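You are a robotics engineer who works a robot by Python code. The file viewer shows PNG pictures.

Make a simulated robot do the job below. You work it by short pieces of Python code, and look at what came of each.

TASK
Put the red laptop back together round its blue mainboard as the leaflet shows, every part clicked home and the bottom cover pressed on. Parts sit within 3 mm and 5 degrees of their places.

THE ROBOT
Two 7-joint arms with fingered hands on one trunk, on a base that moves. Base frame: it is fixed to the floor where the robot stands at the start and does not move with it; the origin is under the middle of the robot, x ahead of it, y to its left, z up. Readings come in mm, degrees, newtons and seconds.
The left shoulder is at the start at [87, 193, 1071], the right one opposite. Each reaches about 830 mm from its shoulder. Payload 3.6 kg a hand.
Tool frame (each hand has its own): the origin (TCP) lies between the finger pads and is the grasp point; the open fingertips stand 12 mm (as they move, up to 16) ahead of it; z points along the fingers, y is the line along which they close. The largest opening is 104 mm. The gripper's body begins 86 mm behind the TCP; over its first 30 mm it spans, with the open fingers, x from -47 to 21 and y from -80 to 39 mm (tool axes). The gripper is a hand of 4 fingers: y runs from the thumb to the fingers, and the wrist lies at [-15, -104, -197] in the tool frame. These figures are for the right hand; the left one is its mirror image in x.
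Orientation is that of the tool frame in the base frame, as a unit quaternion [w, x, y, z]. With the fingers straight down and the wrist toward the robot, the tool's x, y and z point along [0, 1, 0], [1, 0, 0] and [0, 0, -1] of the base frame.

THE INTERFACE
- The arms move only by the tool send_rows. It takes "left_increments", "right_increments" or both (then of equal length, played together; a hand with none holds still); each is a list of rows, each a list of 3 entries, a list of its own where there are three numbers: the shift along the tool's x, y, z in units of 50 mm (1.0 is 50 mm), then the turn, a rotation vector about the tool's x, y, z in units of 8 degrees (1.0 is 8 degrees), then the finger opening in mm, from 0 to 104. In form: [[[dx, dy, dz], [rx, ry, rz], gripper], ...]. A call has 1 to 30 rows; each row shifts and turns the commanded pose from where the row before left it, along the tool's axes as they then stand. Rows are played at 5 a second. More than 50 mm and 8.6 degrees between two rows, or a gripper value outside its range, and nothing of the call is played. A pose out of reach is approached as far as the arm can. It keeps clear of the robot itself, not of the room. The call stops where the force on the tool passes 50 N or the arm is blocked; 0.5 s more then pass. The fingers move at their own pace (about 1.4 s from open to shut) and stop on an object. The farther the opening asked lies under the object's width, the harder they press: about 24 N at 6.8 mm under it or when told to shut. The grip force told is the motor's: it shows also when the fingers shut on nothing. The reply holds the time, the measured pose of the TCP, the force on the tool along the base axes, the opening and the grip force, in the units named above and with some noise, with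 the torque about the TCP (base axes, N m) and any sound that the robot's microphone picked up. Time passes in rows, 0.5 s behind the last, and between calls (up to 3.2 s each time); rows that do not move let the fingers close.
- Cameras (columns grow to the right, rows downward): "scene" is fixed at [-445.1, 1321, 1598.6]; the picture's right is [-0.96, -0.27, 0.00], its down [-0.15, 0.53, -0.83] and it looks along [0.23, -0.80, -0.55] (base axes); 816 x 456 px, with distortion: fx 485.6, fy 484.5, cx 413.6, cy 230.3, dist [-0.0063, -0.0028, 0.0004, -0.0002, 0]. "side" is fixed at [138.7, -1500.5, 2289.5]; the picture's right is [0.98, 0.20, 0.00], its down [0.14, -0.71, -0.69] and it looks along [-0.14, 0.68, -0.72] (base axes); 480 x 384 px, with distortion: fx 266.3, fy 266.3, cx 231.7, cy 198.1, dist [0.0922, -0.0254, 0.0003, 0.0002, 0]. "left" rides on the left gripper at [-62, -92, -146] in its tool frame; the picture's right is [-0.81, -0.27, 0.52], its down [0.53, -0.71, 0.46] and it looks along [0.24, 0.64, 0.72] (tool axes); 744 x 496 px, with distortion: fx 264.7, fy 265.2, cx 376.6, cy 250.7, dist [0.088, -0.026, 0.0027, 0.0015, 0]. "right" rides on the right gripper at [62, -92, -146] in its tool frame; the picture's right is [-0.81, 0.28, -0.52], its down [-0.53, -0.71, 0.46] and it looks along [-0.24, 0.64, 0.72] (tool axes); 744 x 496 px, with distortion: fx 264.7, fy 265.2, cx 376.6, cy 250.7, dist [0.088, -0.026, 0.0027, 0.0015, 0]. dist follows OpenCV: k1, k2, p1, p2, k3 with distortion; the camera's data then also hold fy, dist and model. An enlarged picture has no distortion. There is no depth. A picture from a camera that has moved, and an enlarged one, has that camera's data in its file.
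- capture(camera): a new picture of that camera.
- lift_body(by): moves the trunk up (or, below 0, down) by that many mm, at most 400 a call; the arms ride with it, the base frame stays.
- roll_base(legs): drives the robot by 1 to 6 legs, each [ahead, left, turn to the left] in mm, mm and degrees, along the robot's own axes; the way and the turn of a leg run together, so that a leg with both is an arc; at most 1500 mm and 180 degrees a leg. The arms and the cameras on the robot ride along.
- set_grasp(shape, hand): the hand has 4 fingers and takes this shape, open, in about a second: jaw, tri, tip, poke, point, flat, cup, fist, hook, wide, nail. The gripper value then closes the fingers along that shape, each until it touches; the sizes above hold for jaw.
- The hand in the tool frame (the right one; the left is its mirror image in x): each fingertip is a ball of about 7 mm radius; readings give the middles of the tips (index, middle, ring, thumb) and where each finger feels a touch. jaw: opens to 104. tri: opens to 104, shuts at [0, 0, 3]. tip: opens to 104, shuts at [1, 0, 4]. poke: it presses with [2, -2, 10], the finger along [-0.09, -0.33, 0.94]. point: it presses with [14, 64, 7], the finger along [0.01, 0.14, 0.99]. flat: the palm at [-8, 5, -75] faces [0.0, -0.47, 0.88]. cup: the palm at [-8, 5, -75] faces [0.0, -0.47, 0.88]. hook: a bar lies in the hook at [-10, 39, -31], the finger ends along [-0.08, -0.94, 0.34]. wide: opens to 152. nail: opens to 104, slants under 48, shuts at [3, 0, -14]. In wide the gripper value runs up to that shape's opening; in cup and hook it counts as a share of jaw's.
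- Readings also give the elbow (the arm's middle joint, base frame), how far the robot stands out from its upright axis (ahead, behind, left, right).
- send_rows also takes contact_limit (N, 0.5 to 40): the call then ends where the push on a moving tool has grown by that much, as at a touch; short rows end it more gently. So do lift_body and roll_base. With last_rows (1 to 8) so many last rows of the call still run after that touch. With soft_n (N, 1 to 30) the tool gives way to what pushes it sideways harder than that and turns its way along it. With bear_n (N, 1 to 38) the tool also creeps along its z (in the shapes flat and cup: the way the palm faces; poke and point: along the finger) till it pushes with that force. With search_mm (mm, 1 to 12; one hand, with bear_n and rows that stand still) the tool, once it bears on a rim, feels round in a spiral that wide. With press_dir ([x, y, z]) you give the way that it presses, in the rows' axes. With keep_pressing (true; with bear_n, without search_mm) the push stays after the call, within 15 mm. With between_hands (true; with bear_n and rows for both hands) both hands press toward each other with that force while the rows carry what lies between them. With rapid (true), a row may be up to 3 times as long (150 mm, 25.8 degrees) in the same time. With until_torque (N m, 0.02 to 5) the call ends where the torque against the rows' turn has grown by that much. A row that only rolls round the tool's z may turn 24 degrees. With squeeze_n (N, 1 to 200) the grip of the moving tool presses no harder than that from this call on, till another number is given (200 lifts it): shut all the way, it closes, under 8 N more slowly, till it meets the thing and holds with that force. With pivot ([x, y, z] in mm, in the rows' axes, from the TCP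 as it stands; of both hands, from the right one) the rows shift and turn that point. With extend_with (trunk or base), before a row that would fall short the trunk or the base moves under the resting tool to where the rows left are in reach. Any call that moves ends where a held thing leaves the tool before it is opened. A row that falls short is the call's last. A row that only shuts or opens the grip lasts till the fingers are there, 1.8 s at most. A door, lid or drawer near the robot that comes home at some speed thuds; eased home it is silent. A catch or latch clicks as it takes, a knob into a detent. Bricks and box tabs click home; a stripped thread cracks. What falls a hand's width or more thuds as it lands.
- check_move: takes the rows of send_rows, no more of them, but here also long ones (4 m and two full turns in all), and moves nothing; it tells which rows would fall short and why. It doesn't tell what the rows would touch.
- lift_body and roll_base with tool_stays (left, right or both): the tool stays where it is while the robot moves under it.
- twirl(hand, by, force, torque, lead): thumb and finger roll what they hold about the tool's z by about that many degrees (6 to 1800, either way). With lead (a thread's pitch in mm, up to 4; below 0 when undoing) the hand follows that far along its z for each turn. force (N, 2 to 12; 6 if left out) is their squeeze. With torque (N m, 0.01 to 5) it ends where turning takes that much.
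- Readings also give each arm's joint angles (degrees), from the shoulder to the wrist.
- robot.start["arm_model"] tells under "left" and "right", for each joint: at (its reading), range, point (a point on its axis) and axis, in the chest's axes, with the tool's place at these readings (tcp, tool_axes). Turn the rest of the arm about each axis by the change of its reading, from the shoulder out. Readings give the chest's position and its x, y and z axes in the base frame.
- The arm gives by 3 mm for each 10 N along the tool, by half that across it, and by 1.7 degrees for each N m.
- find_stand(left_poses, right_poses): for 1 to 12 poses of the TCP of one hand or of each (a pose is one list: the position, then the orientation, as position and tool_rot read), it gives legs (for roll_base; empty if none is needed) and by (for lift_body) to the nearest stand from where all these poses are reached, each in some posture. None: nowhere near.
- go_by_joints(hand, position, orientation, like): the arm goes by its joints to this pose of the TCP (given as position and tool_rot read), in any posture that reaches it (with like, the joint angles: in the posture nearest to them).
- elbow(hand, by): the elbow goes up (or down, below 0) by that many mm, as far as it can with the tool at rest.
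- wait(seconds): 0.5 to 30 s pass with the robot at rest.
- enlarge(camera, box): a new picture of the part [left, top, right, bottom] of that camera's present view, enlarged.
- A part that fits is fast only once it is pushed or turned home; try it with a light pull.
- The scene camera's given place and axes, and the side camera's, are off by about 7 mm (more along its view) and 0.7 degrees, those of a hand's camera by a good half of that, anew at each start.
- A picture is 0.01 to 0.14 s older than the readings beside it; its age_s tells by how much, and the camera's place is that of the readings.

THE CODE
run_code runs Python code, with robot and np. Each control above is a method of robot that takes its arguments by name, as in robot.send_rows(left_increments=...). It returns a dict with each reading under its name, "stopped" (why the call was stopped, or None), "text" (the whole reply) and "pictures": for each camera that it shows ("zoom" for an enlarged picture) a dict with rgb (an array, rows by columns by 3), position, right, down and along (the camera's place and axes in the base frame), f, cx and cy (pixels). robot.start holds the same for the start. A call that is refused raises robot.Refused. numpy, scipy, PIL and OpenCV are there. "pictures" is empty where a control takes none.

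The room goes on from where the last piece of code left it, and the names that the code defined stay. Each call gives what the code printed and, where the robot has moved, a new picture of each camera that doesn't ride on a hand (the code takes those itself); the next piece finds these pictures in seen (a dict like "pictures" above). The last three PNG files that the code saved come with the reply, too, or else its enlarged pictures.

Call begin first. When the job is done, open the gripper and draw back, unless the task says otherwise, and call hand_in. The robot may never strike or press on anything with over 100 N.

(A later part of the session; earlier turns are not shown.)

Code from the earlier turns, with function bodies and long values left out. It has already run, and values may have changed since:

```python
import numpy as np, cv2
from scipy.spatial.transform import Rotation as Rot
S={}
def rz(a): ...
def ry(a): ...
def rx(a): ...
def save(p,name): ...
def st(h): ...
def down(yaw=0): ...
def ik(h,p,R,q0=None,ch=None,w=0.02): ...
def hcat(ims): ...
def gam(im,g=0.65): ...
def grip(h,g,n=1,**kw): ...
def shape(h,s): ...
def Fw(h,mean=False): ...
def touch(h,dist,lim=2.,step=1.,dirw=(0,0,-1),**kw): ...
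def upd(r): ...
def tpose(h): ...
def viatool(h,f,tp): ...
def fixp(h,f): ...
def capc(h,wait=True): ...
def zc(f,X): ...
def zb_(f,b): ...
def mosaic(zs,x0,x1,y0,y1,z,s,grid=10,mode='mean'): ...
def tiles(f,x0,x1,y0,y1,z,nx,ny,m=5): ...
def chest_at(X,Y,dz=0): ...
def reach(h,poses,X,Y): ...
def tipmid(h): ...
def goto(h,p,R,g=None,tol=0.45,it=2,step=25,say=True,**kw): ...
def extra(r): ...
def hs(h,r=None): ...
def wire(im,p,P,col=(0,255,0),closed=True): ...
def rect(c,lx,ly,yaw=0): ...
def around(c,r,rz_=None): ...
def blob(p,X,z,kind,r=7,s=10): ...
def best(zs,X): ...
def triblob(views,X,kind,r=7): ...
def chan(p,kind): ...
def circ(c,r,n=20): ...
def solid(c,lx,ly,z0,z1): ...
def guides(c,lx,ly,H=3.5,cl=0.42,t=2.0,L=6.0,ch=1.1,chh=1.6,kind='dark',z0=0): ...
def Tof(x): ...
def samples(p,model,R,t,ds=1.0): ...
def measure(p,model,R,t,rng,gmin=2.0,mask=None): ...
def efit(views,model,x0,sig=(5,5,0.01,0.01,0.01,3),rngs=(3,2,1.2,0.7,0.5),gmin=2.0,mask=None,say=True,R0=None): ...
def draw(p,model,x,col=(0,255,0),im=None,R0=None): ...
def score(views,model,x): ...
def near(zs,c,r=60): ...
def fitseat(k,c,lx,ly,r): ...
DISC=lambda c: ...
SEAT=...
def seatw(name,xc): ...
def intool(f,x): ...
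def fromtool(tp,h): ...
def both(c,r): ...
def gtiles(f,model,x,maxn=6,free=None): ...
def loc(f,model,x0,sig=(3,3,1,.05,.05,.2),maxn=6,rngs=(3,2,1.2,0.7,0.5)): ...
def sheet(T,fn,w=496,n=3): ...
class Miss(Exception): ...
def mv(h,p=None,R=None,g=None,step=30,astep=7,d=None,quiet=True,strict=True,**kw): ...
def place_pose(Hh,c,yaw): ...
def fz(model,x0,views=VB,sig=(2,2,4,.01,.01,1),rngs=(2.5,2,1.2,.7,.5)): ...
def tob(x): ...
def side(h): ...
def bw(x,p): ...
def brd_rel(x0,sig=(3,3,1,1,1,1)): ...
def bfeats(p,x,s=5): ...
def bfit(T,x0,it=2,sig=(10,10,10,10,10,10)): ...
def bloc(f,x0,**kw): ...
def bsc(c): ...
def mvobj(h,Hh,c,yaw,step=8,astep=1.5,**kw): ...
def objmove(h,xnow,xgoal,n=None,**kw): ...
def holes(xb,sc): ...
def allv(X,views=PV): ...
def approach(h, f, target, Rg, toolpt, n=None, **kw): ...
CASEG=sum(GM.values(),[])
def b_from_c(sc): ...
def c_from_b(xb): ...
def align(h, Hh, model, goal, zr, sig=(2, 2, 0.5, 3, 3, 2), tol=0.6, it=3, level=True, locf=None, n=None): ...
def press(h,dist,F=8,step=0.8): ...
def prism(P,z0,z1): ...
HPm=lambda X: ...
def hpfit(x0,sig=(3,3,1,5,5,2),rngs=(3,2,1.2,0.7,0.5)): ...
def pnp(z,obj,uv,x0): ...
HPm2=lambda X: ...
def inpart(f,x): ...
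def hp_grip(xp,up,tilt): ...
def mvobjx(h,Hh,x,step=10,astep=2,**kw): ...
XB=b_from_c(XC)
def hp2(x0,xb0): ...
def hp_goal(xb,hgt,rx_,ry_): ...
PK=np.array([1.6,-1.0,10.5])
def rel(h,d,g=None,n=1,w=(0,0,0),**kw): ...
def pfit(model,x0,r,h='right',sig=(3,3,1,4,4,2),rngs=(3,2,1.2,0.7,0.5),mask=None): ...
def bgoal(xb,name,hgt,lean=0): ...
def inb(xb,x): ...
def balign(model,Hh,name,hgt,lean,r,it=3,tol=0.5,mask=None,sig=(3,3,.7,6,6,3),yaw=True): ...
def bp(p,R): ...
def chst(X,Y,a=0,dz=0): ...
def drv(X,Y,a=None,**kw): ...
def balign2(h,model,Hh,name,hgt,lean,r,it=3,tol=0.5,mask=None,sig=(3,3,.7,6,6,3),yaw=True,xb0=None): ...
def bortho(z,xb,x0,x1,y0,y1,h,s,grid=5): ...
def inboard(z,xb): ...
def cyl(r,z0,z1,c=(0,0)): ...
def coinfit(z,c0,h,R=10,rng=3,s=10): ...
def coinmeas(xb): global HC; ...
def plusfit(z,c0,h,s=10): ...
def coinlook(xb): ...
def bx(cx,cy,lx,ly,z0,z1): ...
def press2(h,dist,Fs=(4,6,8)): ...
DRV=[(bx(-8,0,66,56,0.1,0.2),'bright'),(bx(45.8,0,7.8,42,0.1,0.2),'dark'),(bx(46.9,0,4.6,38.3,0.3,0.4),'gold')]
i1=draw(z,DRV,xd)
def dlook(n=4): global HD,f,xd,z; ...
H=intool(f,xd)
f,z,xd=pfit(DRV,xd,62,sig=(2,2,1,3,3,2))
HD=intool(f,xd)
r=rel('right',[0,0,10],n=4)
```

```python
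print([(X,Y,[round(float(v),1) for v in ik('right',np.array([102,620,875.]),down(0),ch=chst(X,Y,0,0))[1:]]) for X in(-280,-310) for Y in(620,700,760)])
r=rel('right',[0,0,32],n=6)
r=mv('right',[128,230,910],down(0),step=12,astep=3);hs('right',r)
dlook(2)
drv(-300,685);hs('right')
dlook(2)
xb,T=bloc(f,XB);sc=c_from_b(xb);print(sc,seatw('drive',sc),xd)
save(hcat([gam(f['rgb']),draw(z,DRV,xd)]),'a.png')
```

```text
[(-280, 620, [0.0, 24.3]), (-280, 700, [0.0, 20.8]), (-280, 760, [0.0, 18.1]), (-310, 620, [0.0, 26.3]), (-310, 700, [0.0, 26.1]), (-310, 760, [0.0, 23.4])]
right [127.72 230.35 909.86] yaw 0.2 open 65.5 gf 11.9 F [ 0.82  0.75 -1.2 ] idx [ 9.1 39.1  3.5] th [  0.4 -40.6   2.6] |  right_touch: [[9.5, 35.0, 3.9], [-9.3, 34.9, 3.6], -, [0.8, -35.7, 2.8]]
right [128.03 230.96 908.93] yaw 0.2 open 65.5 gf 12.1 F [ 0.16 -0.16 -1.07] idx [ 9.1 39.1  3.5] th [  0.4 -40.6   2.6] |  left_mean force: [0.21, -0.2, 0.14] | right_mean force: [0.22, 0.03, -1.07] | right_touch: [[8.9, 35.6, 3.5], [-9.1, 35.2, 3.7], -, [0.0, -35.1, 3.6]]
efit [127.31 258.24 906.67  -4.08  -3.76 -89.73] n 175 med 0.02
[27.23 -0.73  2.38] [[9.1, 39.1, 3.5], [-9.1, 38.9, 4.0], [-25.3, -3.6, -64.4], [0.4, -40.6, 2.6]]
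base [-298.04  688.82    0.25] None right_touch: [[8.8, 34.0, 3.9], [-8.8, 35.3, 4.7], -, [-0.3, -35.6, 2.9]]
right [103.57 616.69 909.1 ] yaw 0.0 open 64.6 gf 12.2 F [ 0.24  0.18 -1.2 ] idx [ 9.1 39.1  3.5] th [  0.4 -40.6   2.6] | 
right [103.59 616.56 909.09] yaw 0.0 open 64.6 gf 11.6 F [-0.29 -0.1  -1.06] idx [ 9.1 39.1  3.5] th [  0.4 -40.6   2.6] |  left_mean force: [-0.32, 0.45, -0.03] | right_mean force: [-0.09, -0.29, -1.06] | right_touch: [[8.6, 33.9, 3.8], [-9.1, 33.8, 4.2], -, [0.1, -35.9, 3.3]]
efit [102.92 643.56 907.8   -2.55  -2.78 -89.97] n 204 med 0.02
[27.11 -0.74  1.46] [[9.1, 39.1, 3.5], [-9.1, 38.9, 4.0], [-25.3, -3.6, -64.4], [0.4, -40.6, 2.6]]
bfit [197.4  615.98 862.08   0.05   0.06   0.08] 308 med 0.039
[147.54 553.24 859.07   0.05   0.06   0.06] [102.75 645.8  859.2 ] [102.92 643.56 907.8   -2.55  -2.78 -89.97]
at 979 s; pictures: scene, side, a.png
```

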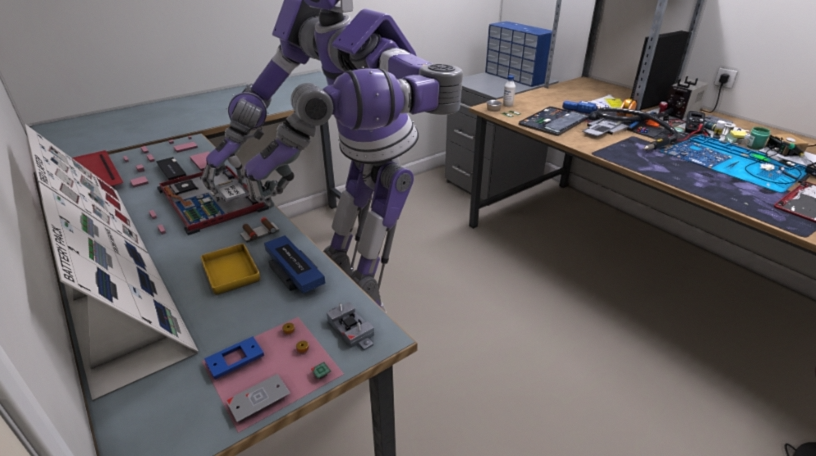

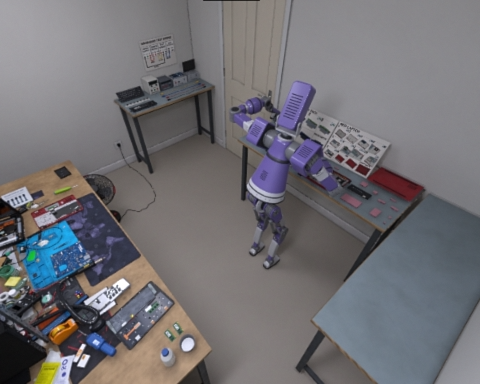

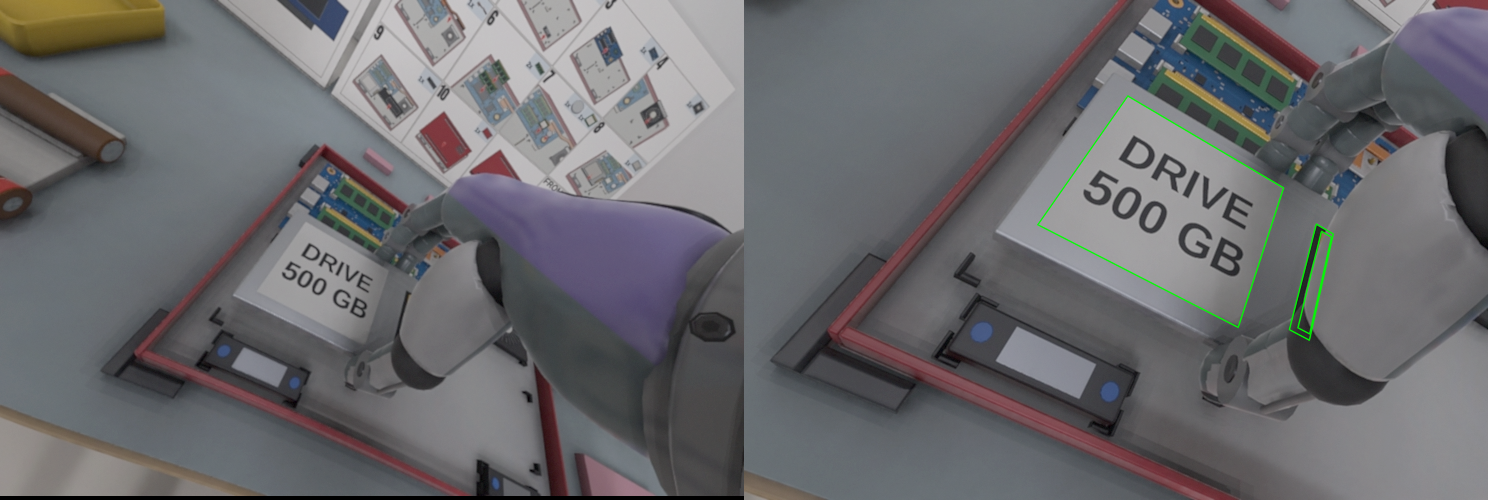

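```python
def cgoal(sc,name,yaw,th,hgt,tx=0,ty=0):
    Rc,tc=Tof(sc);Ro=Rc@rx(tx)@ry(ty)@rz(yaw);return np.r_[tc+Rc@np.r_[SEAT[name][0],hgt]+Ro@np.array([0,0,th]),np.degrees(Rot.from_matrix(Ro).as_rotvec())]
def corners(sc,x,name,yaw,lx,ly,th):
    Rc,tc=Tof(sc);o=[]
    for a,b in((1,1),(1,-1),(-1,-1),(-1,1)):
        q=np.array([a*lx/2,b*ly/2,-th]);w=Rc.T@(bw(x,q)-tc)-np.r_[SEAT[name][0],0];n=rz(yaw)@np.r_[q[:2],0];o.append(np.r_[np.sign(n[:2]),w-n])
    return np.array(o)
def caseloc(f,xb0):
    xb,T=bloc(f,xb0);sc=c_from_b(xb)+[-0.2,0.15,0.05,0,0,0];return xb,sc
def dmeas(h='right'):
    global HD,f,z,xd,xb,sc
    f,z,xd=pfit(DRV,fromtool(tpose(h),HD),62,h=h,sig=(2,2,2,6,6,2));HD=intool(f,xd);xb,sc=caseloc(f,xb)
    C=corners(sc,xd,'drive',-90,100,70,7);print(C,Fw(h));return C
dmeas()
r=objmove('right',xd,cgoal(sc,'drive',-90,7,22,-4.5),n=8,contact_limit=3);hs('right',r)
dmeas()
r=objmove('right',xd,cgoal(sc,'drive',-90,7,12,-4.5),n=5,contact_limit=2);hs('right',r)
dmeas();print(sc,loc(f,CASEG,sc)[0])
save(hcat([gam(z['rgb']),draw(z,DRV+[(bx(0,0,100,70,-7,0),'bright')],xd)]),'a.png')
```

```text
efit [102.92 643.56 907.78  -2.55  -2.81 -89.96] n 204 med 0.02
bfit [197.34 615.98 862.14   0.04   0.03   0.07] 293 med 0.037
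[[ 1.   -1.    0.38 -2.71 44.67]
 [-1.   -1.    0.38 -2.67 44.43]
 [-1.    1.    0.47 -2.85 38.4 ]
 [ 1.    1.    0.47 -2.89 38.64]] [-0.53  0.86 -0.8 ]
right [102.92 619.91 889.77] yaw 0.1 open 64.6 gf 11.8 F [-0.02 -0.14 -0.6 ] idx [ 9.1 39.1  3.5] th [  0.4 -40.6   2.6] |  right_touch: [[9.4, 34.8, 4.0], [-8.8, 34.1, 3.9], -, [-0.5, -35.9, 3.5]]
efit [102.97 646.19 888.23  -3.63  -3.6  -89.98] n 212 med 0.02
bfit [197.53 615.5  862.36  -0.06  -0.01   0.02] 321 med 0.037
[[ 1.   -1.    0.23  0.18 25.82]
 [-1.   -1.    0.23  0.22 25.85]
 [-1.    1.    0.28 -0.1  17.94]
 [ 1.    1.    0.28 -0.13 17.91]] [ 0.03 -0.86 -0.7 ]
right [103.81 619.24 880.31] yaw -0.0 open 64.7 gf 12.2 F [-0.2  0.1 -1.2] idx [ 7.9 38.9  4.6] th [  0.4 -40.6   2.6] |  right_touch: [[7.3, 34.9, 4.4], [-8.9, 34.6, 4.4], -, [0.0, -35.7, 3.3]]
efit [103.39 646.3  877.92  -4.51  -4.28 -90.03] n 214 med 0.02
bfit [197.7  615.59 862.26  -0.     0.03   0.03] 349 med 0.039
[[ 1.   -1.    0.39  0.15 16.39]
 [-1.   -1.    0.39  0.3  16.53]
 [-1.    1.    0.59 -0.18  6.78]
 [ 1.    1.    0.59 -0.33  6.65]] [ 0.25  1.32 -1.4 ]
efit [147.34 553.64 859.11   0.     0.04  -0.07] n 331 med 0.06
[147.59 553.04 859.34  -0.     0.03   0.01] [147.34 553.64 859.11   0.     0.04  -0.07]
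at 984 s; pictures: scene, side, a.png
```

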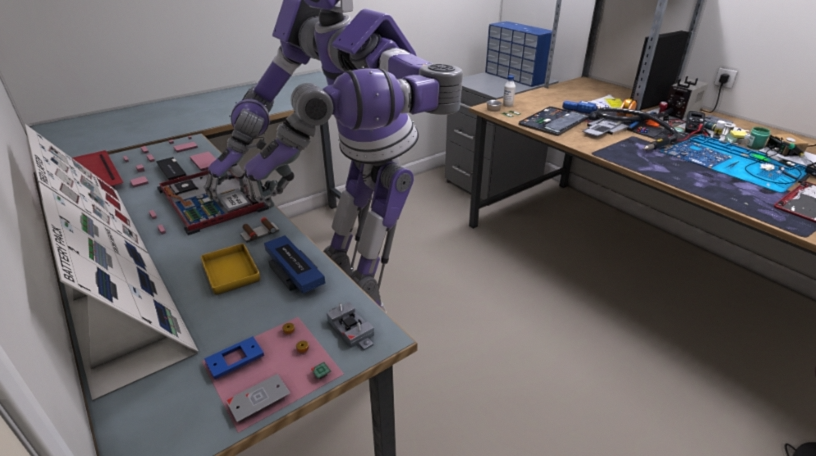

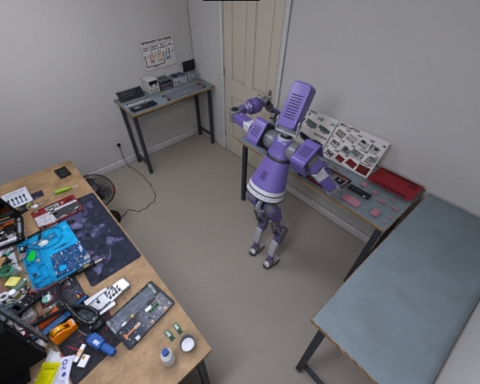

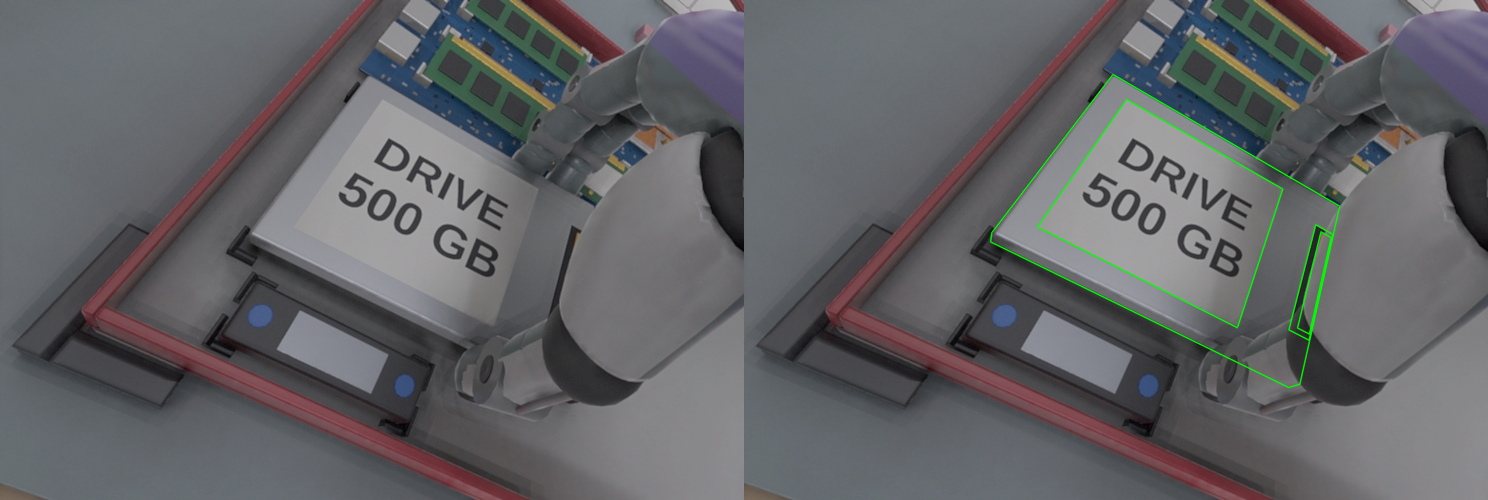

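```python
def caseloc(f,xb0):
    xb,T=bloc(f,xb0);sc=c_from_b(xb)+[-0.3,0.45,-0.05,0,0,-0.03];return xb,sc
r=rel('right',[-0.6,0.4,-3],n=4,contact_limit=2);hs('right',r)
dmeas()
save(hcat([gam(z['rgb']),draw(z,DRV+[(bx(0,0,100,70,-7,0),'bright')],xd)]),'a.png')
```

```text
right [103.05 619.72 877.08] yaw -0.0 open 65.1 gf 11.8 F [-0.32 -0.74 -0.8 ] idx [ 7.9 38.9  4.6] th [  0.4 -40.6   2.6] |  right_touch: [[7.9, 35.0, 4.4], [-8.0, 34.9, 4.0], -, [-0.1, -35.1, 2.8]]
efit [102.6  646.66 874.77  -4.51  -4.3  -90.  ] n 212 med 0.02
bfit [197.91 615.43 862.25  -0.04   0.02   0.05] 389 med 0.034
[[ 1.   -1.   -0.52  0.39 13.38]
 [-1.   -1.   -0.52  0.5  13.52]
 [-1.    1.   -0.38  0.03  3.82]
 [ 1.    1.   -0.38 -0.08  3.68]] [-0.64  0.02 -0.4 ]
at 986 s; pictures: scene, side, a.png
```

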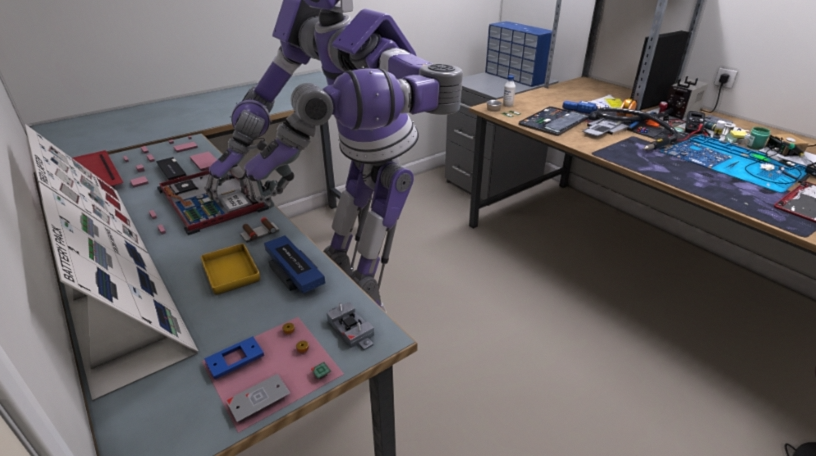

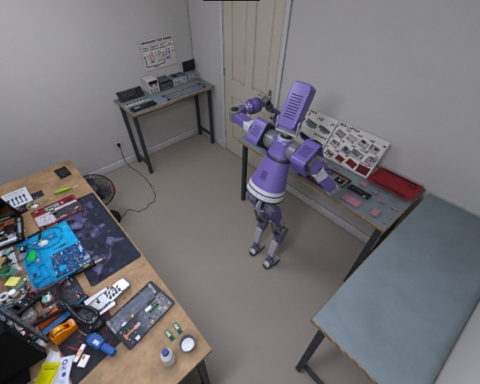

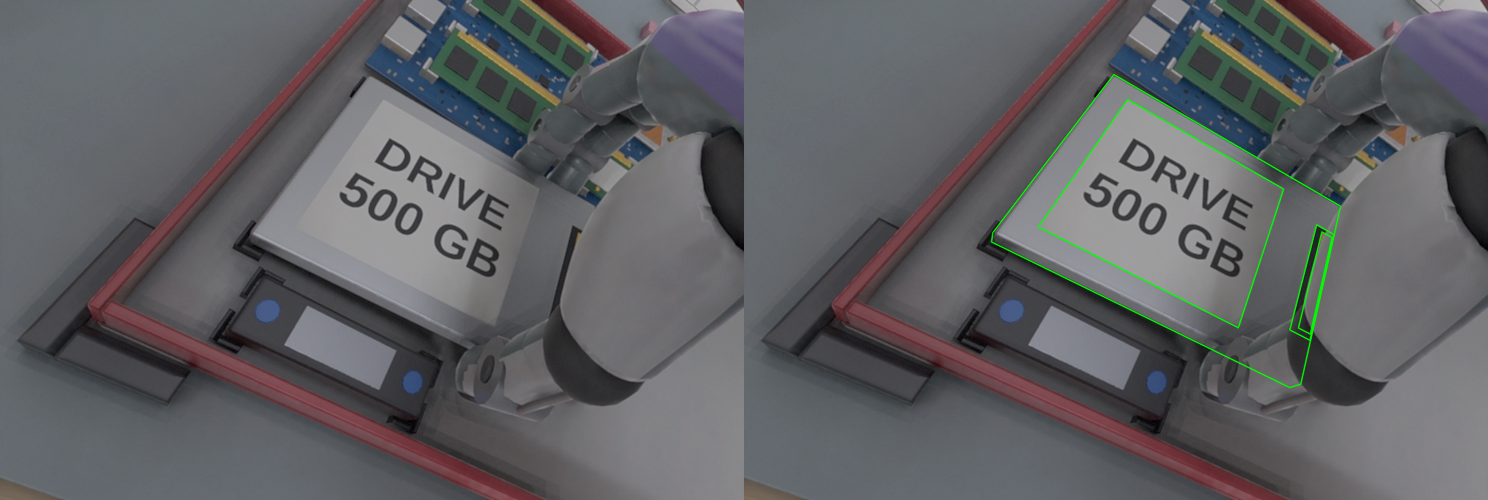

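```python
r=touch('right',8,2.0,0.6,dirw=(0.04,-0.02,-1))
dmeas()
save(hcat([gam(z['rgb']),draw(z,DRV+[(bx(0,0,100,70,-7,0),'bright')],xd)]),'a.png')
```

```text
touch [103.01 620.39 872.36] F [ 0.48 -0.64 -0.3 ] M [-0.01 -0.04 -0.01] open 65.1 | stopped in row 10 (right hand): the force on the tool changed by as much as was asked; the commanded pose now lies on the row's line, as far along as the tool got | right_touch: [[8.2, 35.0, 5.3], [-9.4, 34.6, 3.1], -, [0.3, -35.5, 3.3]]
efit [102.03 647.39 870.39  -3.84  -3.59 -90.25] n 210 med 0.02
bfit [197.62 616.13 862.12   0.     0.01   0.04] 414 med 0.040
[[ 1.   -1.   -0.98  0.32  8.36]
 [-1.   -1.   -0.98  0.69  8.53]
 [-1.    1.   -0.47  0.35  0.29]
 [ 1.    1.   -0.48 -0.02  0.12]] [-0.06 -0.42 -0.6 ]
at 988 s; pictures: scene, side, a.png
```

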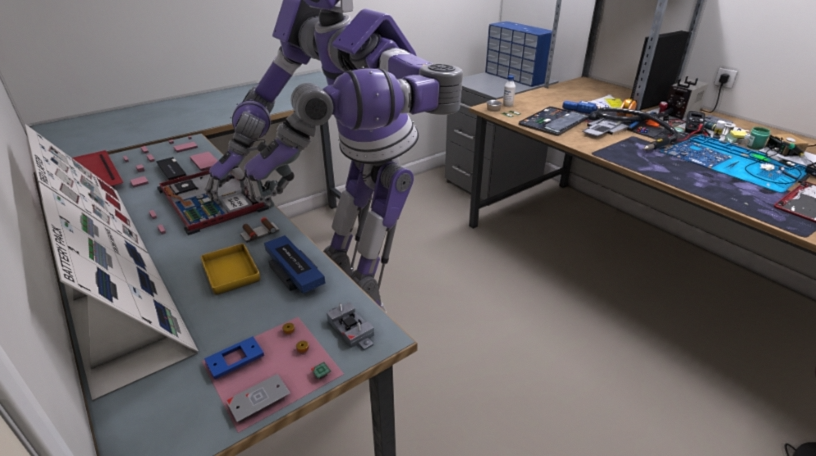

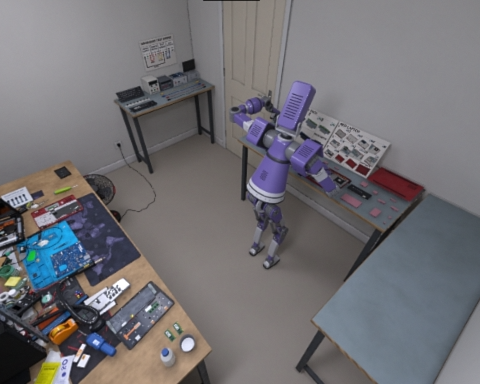

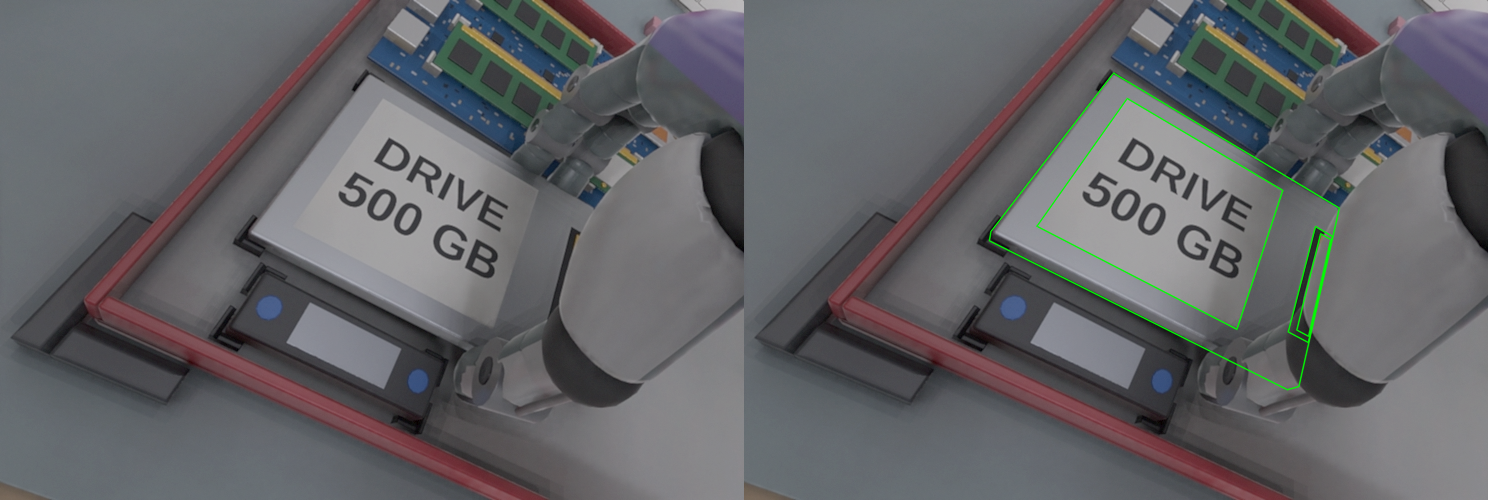

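```python
r=rel('right',[0.9,0,-0.6],n=2);hs('right',r)
r=touch('right',3,2.0,0.5)
C=dmeas()
```

```text
right [103.08 619.68 871.91] yaw 0.0 open 65.1 gf 12.5 F [-1.77  1.17  0.9 ] idx [ 9.3 38.8  3.8] th [  0.4 -40.6   2.6] |  right_touch: [[8.1, 35.6, 4.9], [-9.3, 33.7, 4.5], -, [0.1, -35.9, 3.2]]
touch [103.27 620.34 872.86] F [-2.    0.49 -0.1 ] M [-0.01 -0.03  0.04] open 65.1 | stopped in row 3 (right hand): the force on the tool changed by as much as was asked; the commanded pose now lies on the row's line, as far along as the tool got | right_touch: [[8.3, 36.2, 5.0], [-8.9, 33.7, 4.3], -, [0.3, -36.1, 2.6]]
efit [101.92 646.58 870.99  -4.13  -3.35 -89.79] n 217 med 0.02
bfit [197.37 615.81 862.45   0.02   0.01   0.07] 370 med 0.030
[[ 1.   -1.   -0.49  0.13  8.45]
 [-1.   -1.   -0.49  0.    9.05]
 [-1.    1.   -0.75 -0.35  0.71]
 [ 1.    1.   -0.75 -0.21  0.11]] [-0.9   0.19  0.3 ]
at 990 s; pictures: scene, side, 2260_zoom.png, 2261_zoom.png, 2262_zoom.png
```

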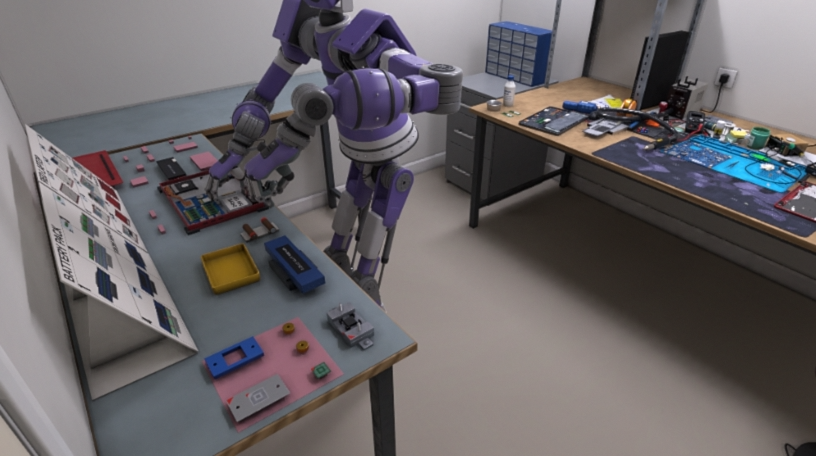

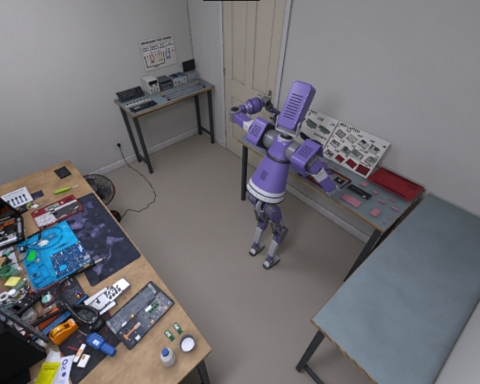

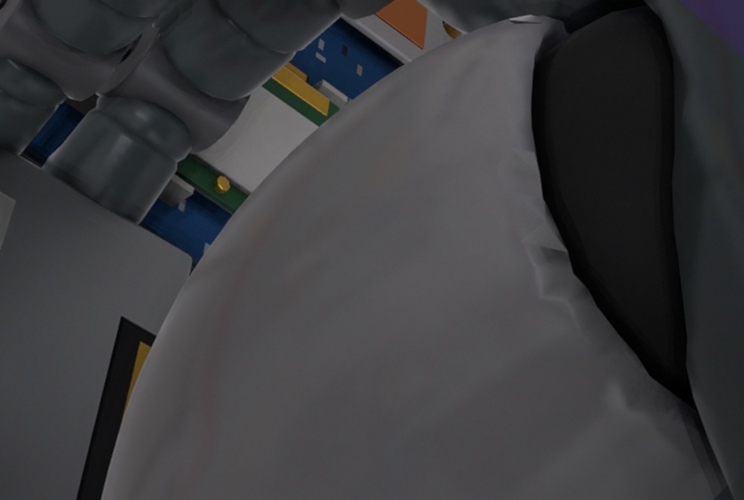

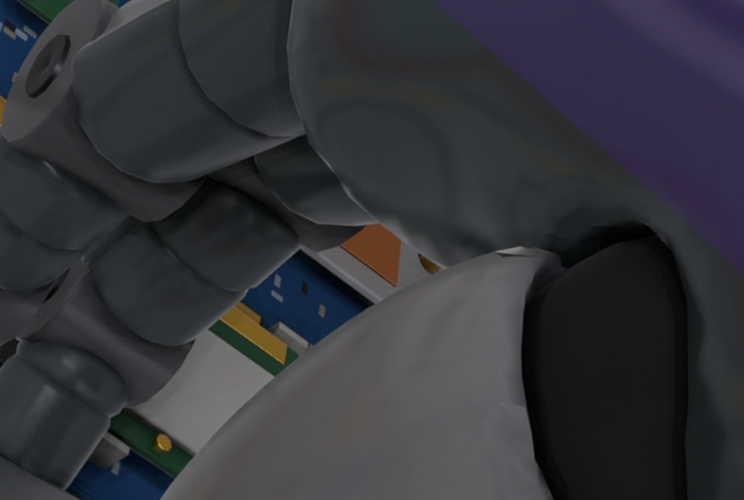

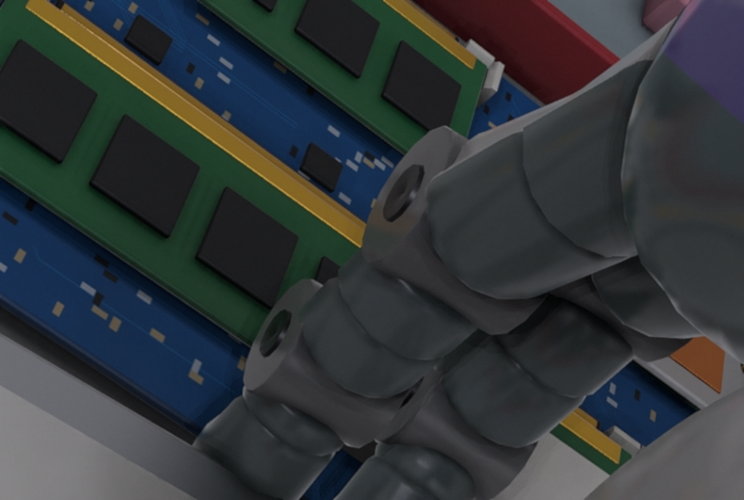

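```python
r=rel('right',[0.3,0,0.6],n=1)
r=grip('right',73,n=4);hs('right',r)
r=rel('right',[0,0,50],n=8,contact_limit=4);hs('right',r)
f,z,xd=pfit(DRV,cgoal(sc,'drive',-90,7,1),62,sig=(2,2,3,6,6,2));xb,sc=caseloc(f,xb);print(corners(sc,xd,'drive',-90,100,70,7))
save(hcat([gam(z['rgb']),draw(z,DRV+[(bx(0,0,100,70,-7,0),'bright')],xd)]),'a.png')
```

```text
right [101.94 619.81 873.78] yaw -0.1 open 72.5 gf 0.1 F [-4.4  -0.48  1.65] idx [ 8.4 41.2  5.2] th [  0.1 -46.2   3. ] |  left_mean force: [0.05, -0.14, -0.07] | right_mean force: [-2.28, -3.79, 1.65] | right_touch: [[4.5, 43.1, 10.5], [-13.2, 45.2, 10.9], -, -]
right [104.39 619.59 922.46] yaw -0.0 open 71.4 gf 0.1 F [-0.5 -0.5  0. ] idx [ 9.4 44.1  3.9] th [ -0.4 -44.8   3.7] |  
efit [101.61 646.39 869.08  -2.59  -2.14 -90.93] n 284 med 0.02
bfit [197.93 615.71 861.82  -0.    -0.03   0.02] 471 med 0.029
[[ 1.   -1.   -2.29 -0.56  5.83]
 [-1.   -1.   -2.28  0.58  6.19]
 [-1.    1.   -0.68  0.43  0.94]
 [ 1.    1.   -0.69 -0.71  0.58]]
at 996 s; pictures: scene, side, a.png
```

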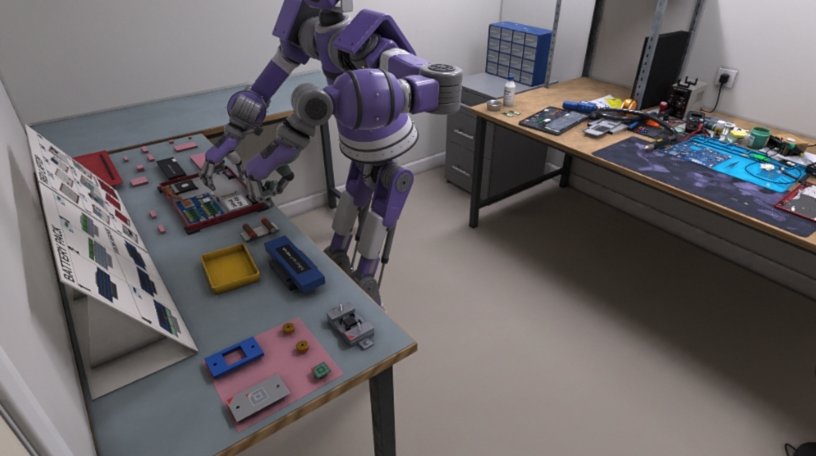

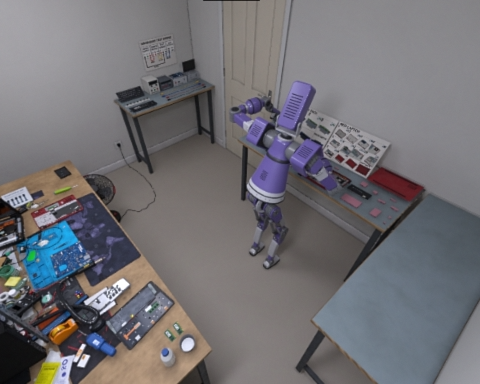

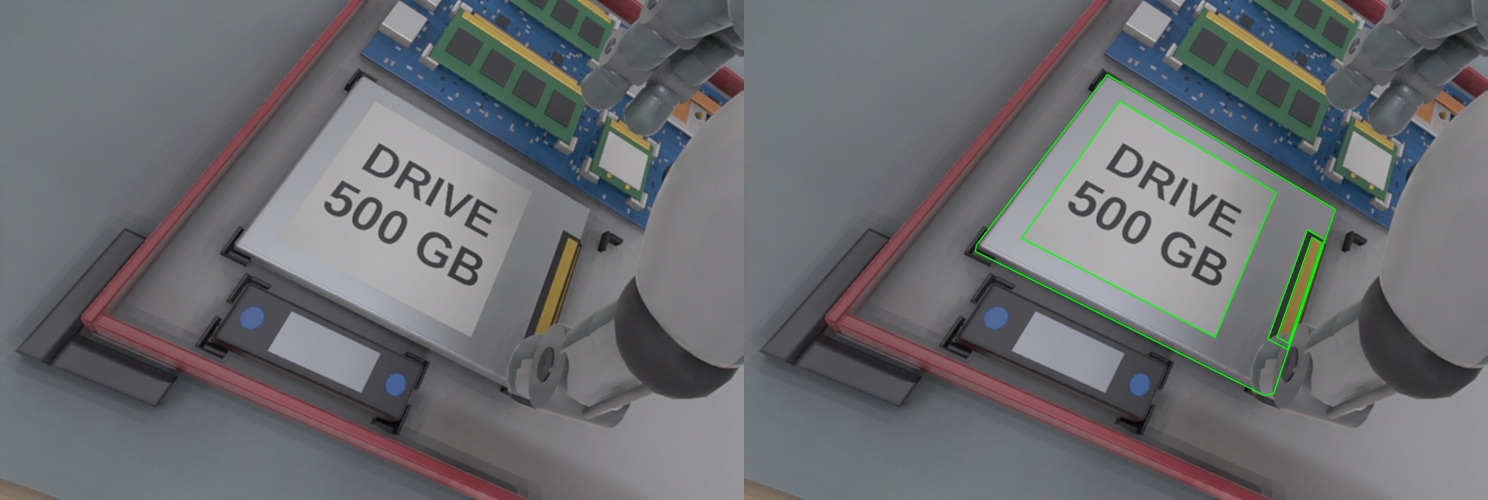

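```python
shape('right','poke')
f,z,xd=pfit(DRV,xd,62,sig=(2,2,3,6,6,2))
r=approach('right',f,bw(xd,[32,0,7]),down(0),PK,contact_limit=3);hs('right',r)
r=touch('right',10,1.5,0.6)
r=grip('right',0,n=3,bear_n=2);hs('right',r)
r=rel('right',[2.5,0,0],n=5,bear_n=2);hs('right',r)
r=grip('right',0,n=4,bear_n=2);hs('right',r)
f,z,xd=pfit(DRV,xd,62,sig=(2,2,3,6,6,2));xb,sc=caseloc(f,xb);print(corners(sc,xd,'drive',-90,100,70,7))
save(hcat([gam(z['rgb']),draw(z,DRV+[(bx(0,0,100,70,-7,0),'bright')],xd)]),'a.png')
```

```text
efit [101.23 645.85 868.66  -2.74  -2.02 -90.95] n 302 med 0.03
right [102.25 612.83 888.22] yaw 0.1 open 0.0 gf 0.1 F [-0.22 -0.04  0.1 ] idx [3.6 1.5 3.5] th [  6.1  -3.1 -40.5] |  
touch [101.92 613.68 880.62] F [0.6 0.7 0.5] M [-0.04  0.02  0.  ] open 0.0 | stopped in row 15 (right hand): the force on the tool changed by as much as was asked; the commanded pose now lies on the row's line, as far along as the tool got | right_touch: [[5.3, 3.9, 11.5], -, -, -]
right [101.5  612.89 879.63] yaw 0.0 open 0.0 gf 0.1 F [-0.05  0.31  1.77] idx [2.4 0.1 2.4] th [  6.1  -3.1 -40.5] |  left_mean force: [0.03, -0.19, -0.02] | right_mean force: [-0.28, 0.15, 1.77] | right_touch: [[4.6, 3.2, 11.4], -, -, -]
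right [103.87 613.26 878.57] yaw 0.1 open 0.0 gf 0.0 F [ 0.59 -0.94 -0.5 ] idx [1.9 3.5 3.9] th [  6.1  -3.1 -40.5] |  
right [103.47 612.53 876.19] yaw 0.1 open 0.0 gf 0.1 F [0.19 0.27 0.04] idx [2.1 1.2 3.8] th [  6.1  -3.1 -40.5] |  left_mean force: [-0.2, 0.03, -0.13] | right_mean force: [-0.1, 0.31, 0.04] | right_touch: [[5.2, 3.1, 10.8], -, -, -]
efit [102.96 646.24 865.93   0.16   0.43 -89.53] n 204 med 0.03
bfit [198.1  615.9  861.85   0.02   0.03   0.08] 510 med 0.033
[[ 1.   -1.    0.13  0.37 -0.33]
 [-1.   -1.    0.13 -0.17 -0.15]
 [-1.    1.   -0.64 -0.18  0.47]
 [ 1.    1.   -0.64  0.37  0.29]]
at 1008 s; pictures: scene, side, a.png
```

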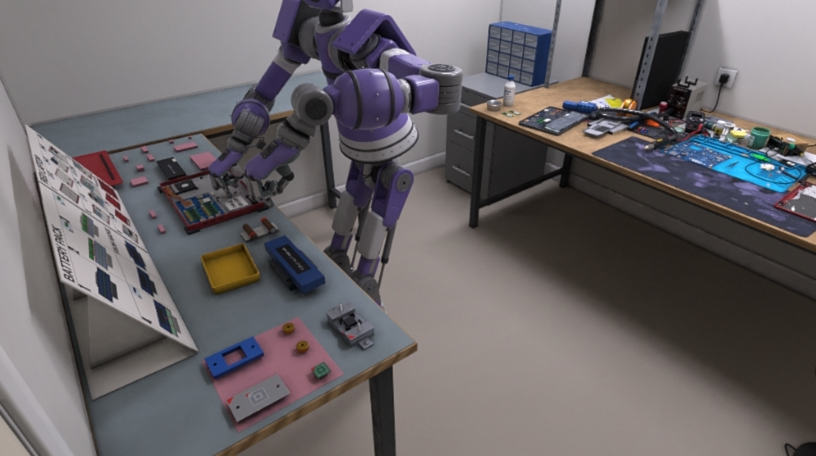

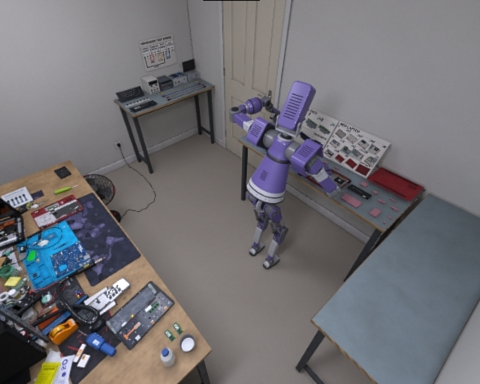

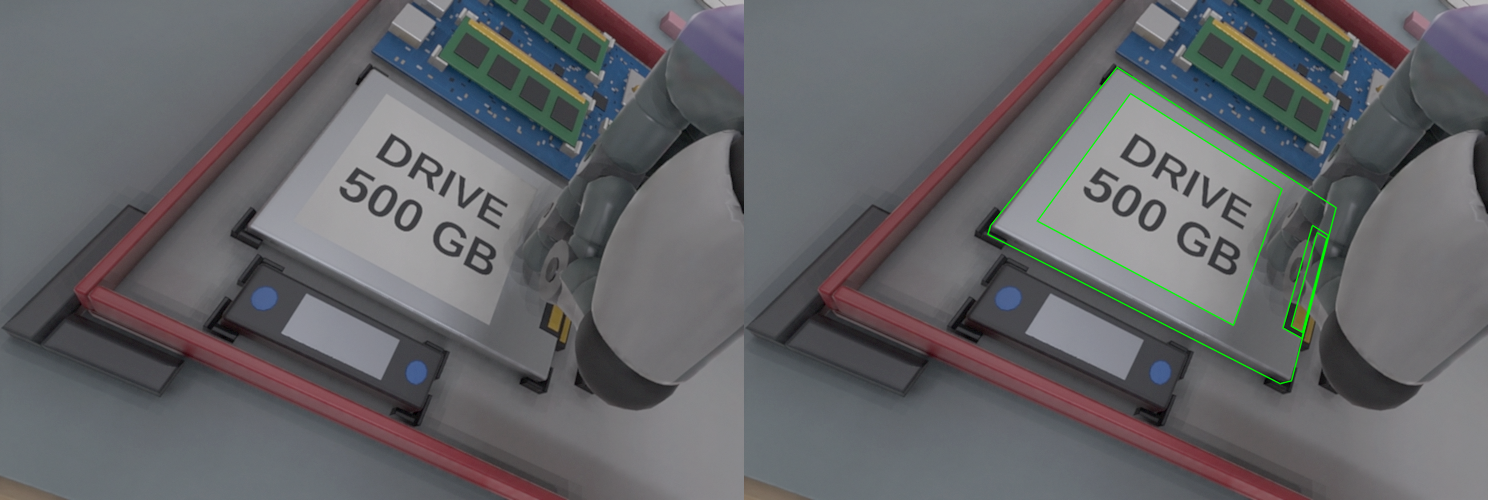

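```python
r=rel('right',[0,0,8],n=2)
r=rel('right',[0,32,0],n=4,contact_limit=3);hs('right',r)
print(press2('right',12,(4,6,8,10)))
r=rel('right',[0,0,50],n=5)
f,z,xd=pfit(DRV,xd,62,sig=(2,2,3,6,6,2));xb,sc=caseloc(f,xb);print(corners(sc,xd,'drive',-90,100,70,7))
save(hcat([gam(z['rgb']),draw(z,DRV+[(bx(0,0,100,70,-7,0),'bright')],xd)]),'a.png')
```

```text
right [102.55 644.56 884.5 ] yaw 0.1 open 0.0 gf 0.0 F [-0.64  0.52 -0.2 ] idx [3.6 0.  3.4] th [  6.1  -3.1 -40.5] |  
touch [102.8  645.11 876.83] F [0.44 0.58 2.4 ] M [ 0.03 -0.02 -0.03] open 0.0 | stopped in row 14 (right hand): the force on the tool changed by as much as was asked; the commanded pose now lies on the row's line, as far along as the tool got | right_touch: [[5.1, 3.6, 11.4], -, -, -] | heard: snap
right [102.95 645.01 876.91] yaw -0.0 open 0.0 gf 0.0 F [-0.02  0.8   2.62] idx [ 2.5 -0.8  2.9] th [  6.1  -3.1 -40.5] |  left_mean force: [0.09, 0.18, 0.04] | right_mean force: [-0.65, 0.47, 2.62] | right_touch: [[5.1, 2.7, 10.7], -, -, -]
True
efit [102.47 646.49 866.38  -0.1    0.21 -89.72] n 284 med 0.03
bfit [197.78 615.7  861.64   0.     0.04   0.04] 433 med 0.029
[[ 1.   -1.   -0.2   0.62  0.57]
 [-1.   -1.   -0.2   0.27  0.76]
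 [-1.    1.   -0.7   0.27  0.88]
 [ 1.    1.   -0.7   0.62  0.69]]
at 1016 s; pictures: scene, side, a.png
```

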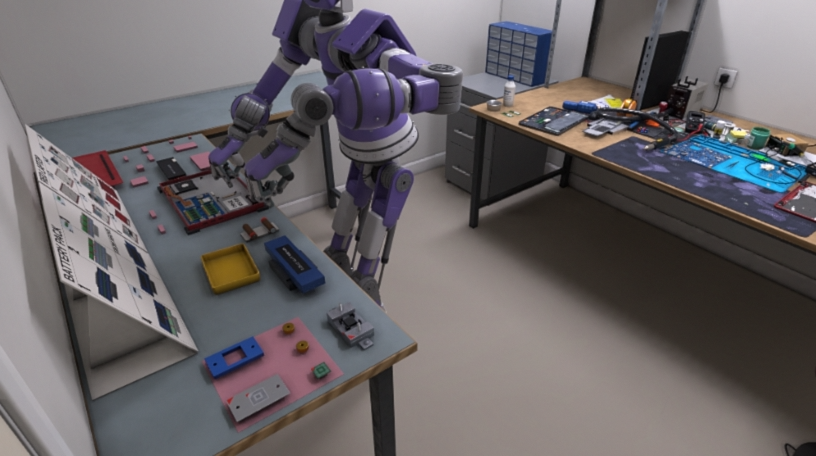

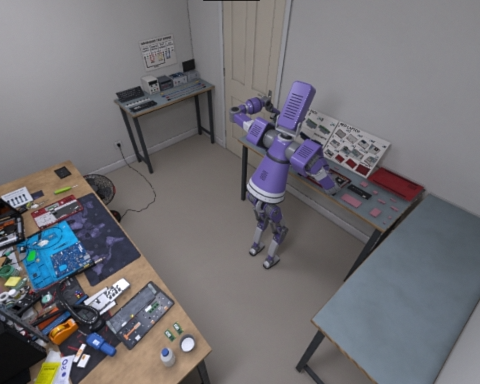

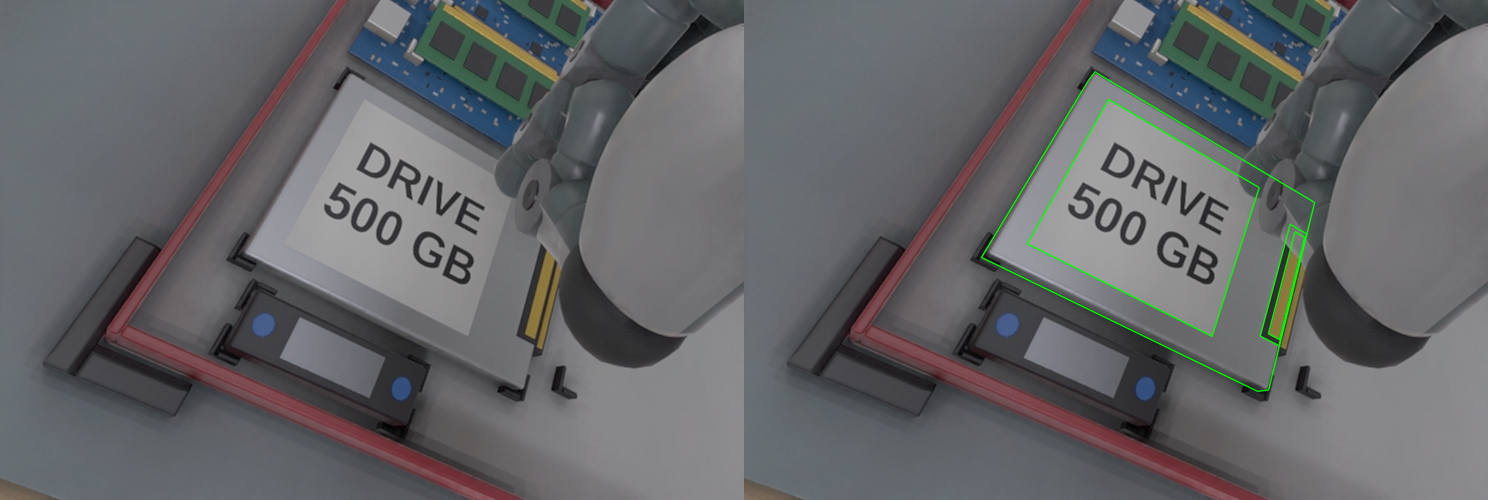

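```python
r=mv('right',[130,560,1000],down(20));st('right')
for X,Y,a in[(-260,300,0),(-260,400,0),(-260,480,0),(-260,560,0),(-230,400,0),(-230,480,0),(-260,400,20),(-260,300,30),(-260,200,45)]:
    o=[]
    for p,yw in(([194,285,870],180),([194,285,960],180),([150,380,920],90),([104,497,872],0)):
        q,e,m=ik('right',np.array(p,float),down(yw),ch=chst(X,Y,a,0));o.append((round(float(e),1),round(float(m),1)))
    print(X,Y,a,o)
```

```text
right p [130.44 560.93 999.32] yaw 19.8 z [-0.  0. -1.] open 0.0 gf 0.0 F [ 0.2 -0.1 -0.1] M [-0.02 -0.03 -0.03] J [52.9, 47.8, -46.4, 128.0, 39.5, -81.1, 40.6] stop None
-260 300 0 [(0.4, 5.3), (0.1, 0.0), (0.0, 38.6), (0.0, 10.6)]
-260 400 0 [(0.1, 0.4), (0.1, 0.0), (0.0, 40.9), (0.0, 18.0)]
-260 480 0 [(0.1, 0.0), (0.1, 0.0), (0.0, 38.4), (0.0, 20.2)]
-260 560 0 [(0.1, 0.0), (0.1, 0.0), (0.0, 34.6), (0.0, 19.7)]
-230 400 0 [(0.1, 0.0), (0.1, 0.0), (0.0, 37.3), (0.0, 14.9)]
-230 480 0 [(0.1, 0.0), (0.1, 0.0), (0.0, 35.7), (0.0, 17.4)]
-260 400 20 [(0.0, 2.4), (0.0, 0.0), (0.0, 28.7), (0.0, 10.7)]
-260 300 30 [(0.0, 5.7), (0.0, 0.0), (0.0, 27.5), (0.0, 7.7)]
-260 200 45 [(0.0, 10.7), (0.0, 1.3), (0.0, 27.5), (0.0, 6.9)]
at 1018 s; pictures: scene, side
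```

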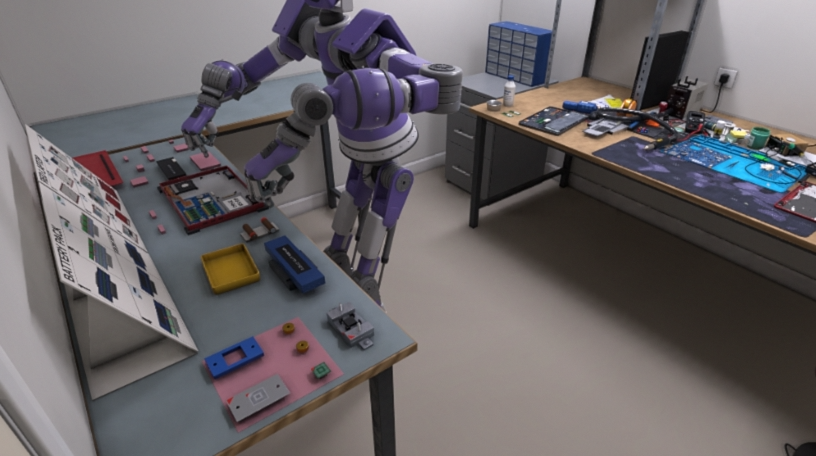

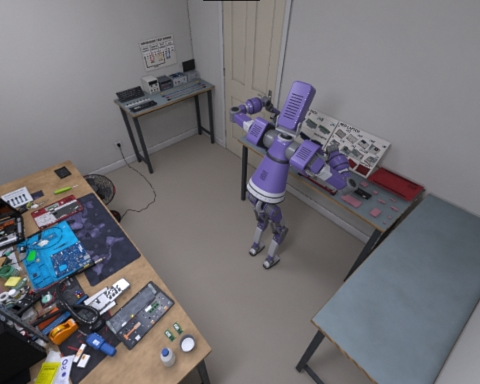

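```python
q0=np.array([74,70,-72,95,116,-85,-101.])
for X,Y,a in[(-260,200,0),(-260,300,0),(-260,400,0),(-230,300,0),(-260,300,20),(-260,200,30),(-260,200,45),(-260,130,50),(-260,250,45)]:
    o=[]
    for p,yw in(([194,285,870],180),([194,285,940],180),([170,330,920],90),([150,330,920],0)):
        q,e,m=ik('right',np.array(p,float),down(yw),q0=q0,ch=chst(X,Y,a,0));o.append((round(float(e),1),round(float(m),1)))
        if yw==180: qq=q
    print(X,Y,a,o,np.round(qq))
print(robot.start['arm_model']['right']['range'])
```

```text
-260 200 0 [(23.4, 0.9), (11.5, 0.0), (0.0, 33.7), (0.0, 16.3)] [  90.  -23.  -88.   11.  101. -105. -144.]
-260 300 0 [(0.3, 12.0), (0.1, 7.6), (0.0, 49.9), (0.0, 16.4)] [  89.    1.  -87.   42.  102. -107. -136.]
-260 400 0 [(0.0, 12.1), (0.0, 6.5), (0.0, 48.2), (0.0, 20.8)] [  88.   17.  -86.   57.  101. -109. -138.]
-230 300 0 [(0.0, 14.7), (0.0, 9.8), (0.0, 45.1), (0.0, 13.5)] [  87.    7.  -86.   58.  103. -105. -127.]
-260 300 20 [(0.0, 19.0), (0.0, 13.6), (0.0, 35.4), (0.0, 10.5)] [  84.   34.  -81.   74.  106. -101. -120.]
-260 200 30 [(0.0, 22.4), (0.0, 17.5), (0.0, 36.5), (0.0, 4.6)] [  83.   33.  -80.   71.  108.  -97. -113.]
-260 200 45 [(0.0, 29.3), (0.0, 23.7), (0.1, 25.6), (0.0, 0.9)] [  77.   56.  -75.   87.  111.  -91. -108.]
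-260 130 50 [(0.0, 29.8), (0.0, 24.7), (0.0, 30.1), (0.1, 0.0)] [  78.   52.  -75.   80.  111.  -90. -105.]
-260 250 45 [(0.0, 30.7), (0.0, 24.6), (0.1, 21.7), (0.0, 4.4)] [  74.   65.  -75.   93.  111.  -90. -111.]
[[-66.0, 170.0], [-23.0, 147.0], [-147.0, 147.0], [2.0, 144.0], [-164.0, 164.0], [-115.0, 115.0], [-172.0, 172.0]]
at 1018 s; pictures: none, as the robot has not moved
```

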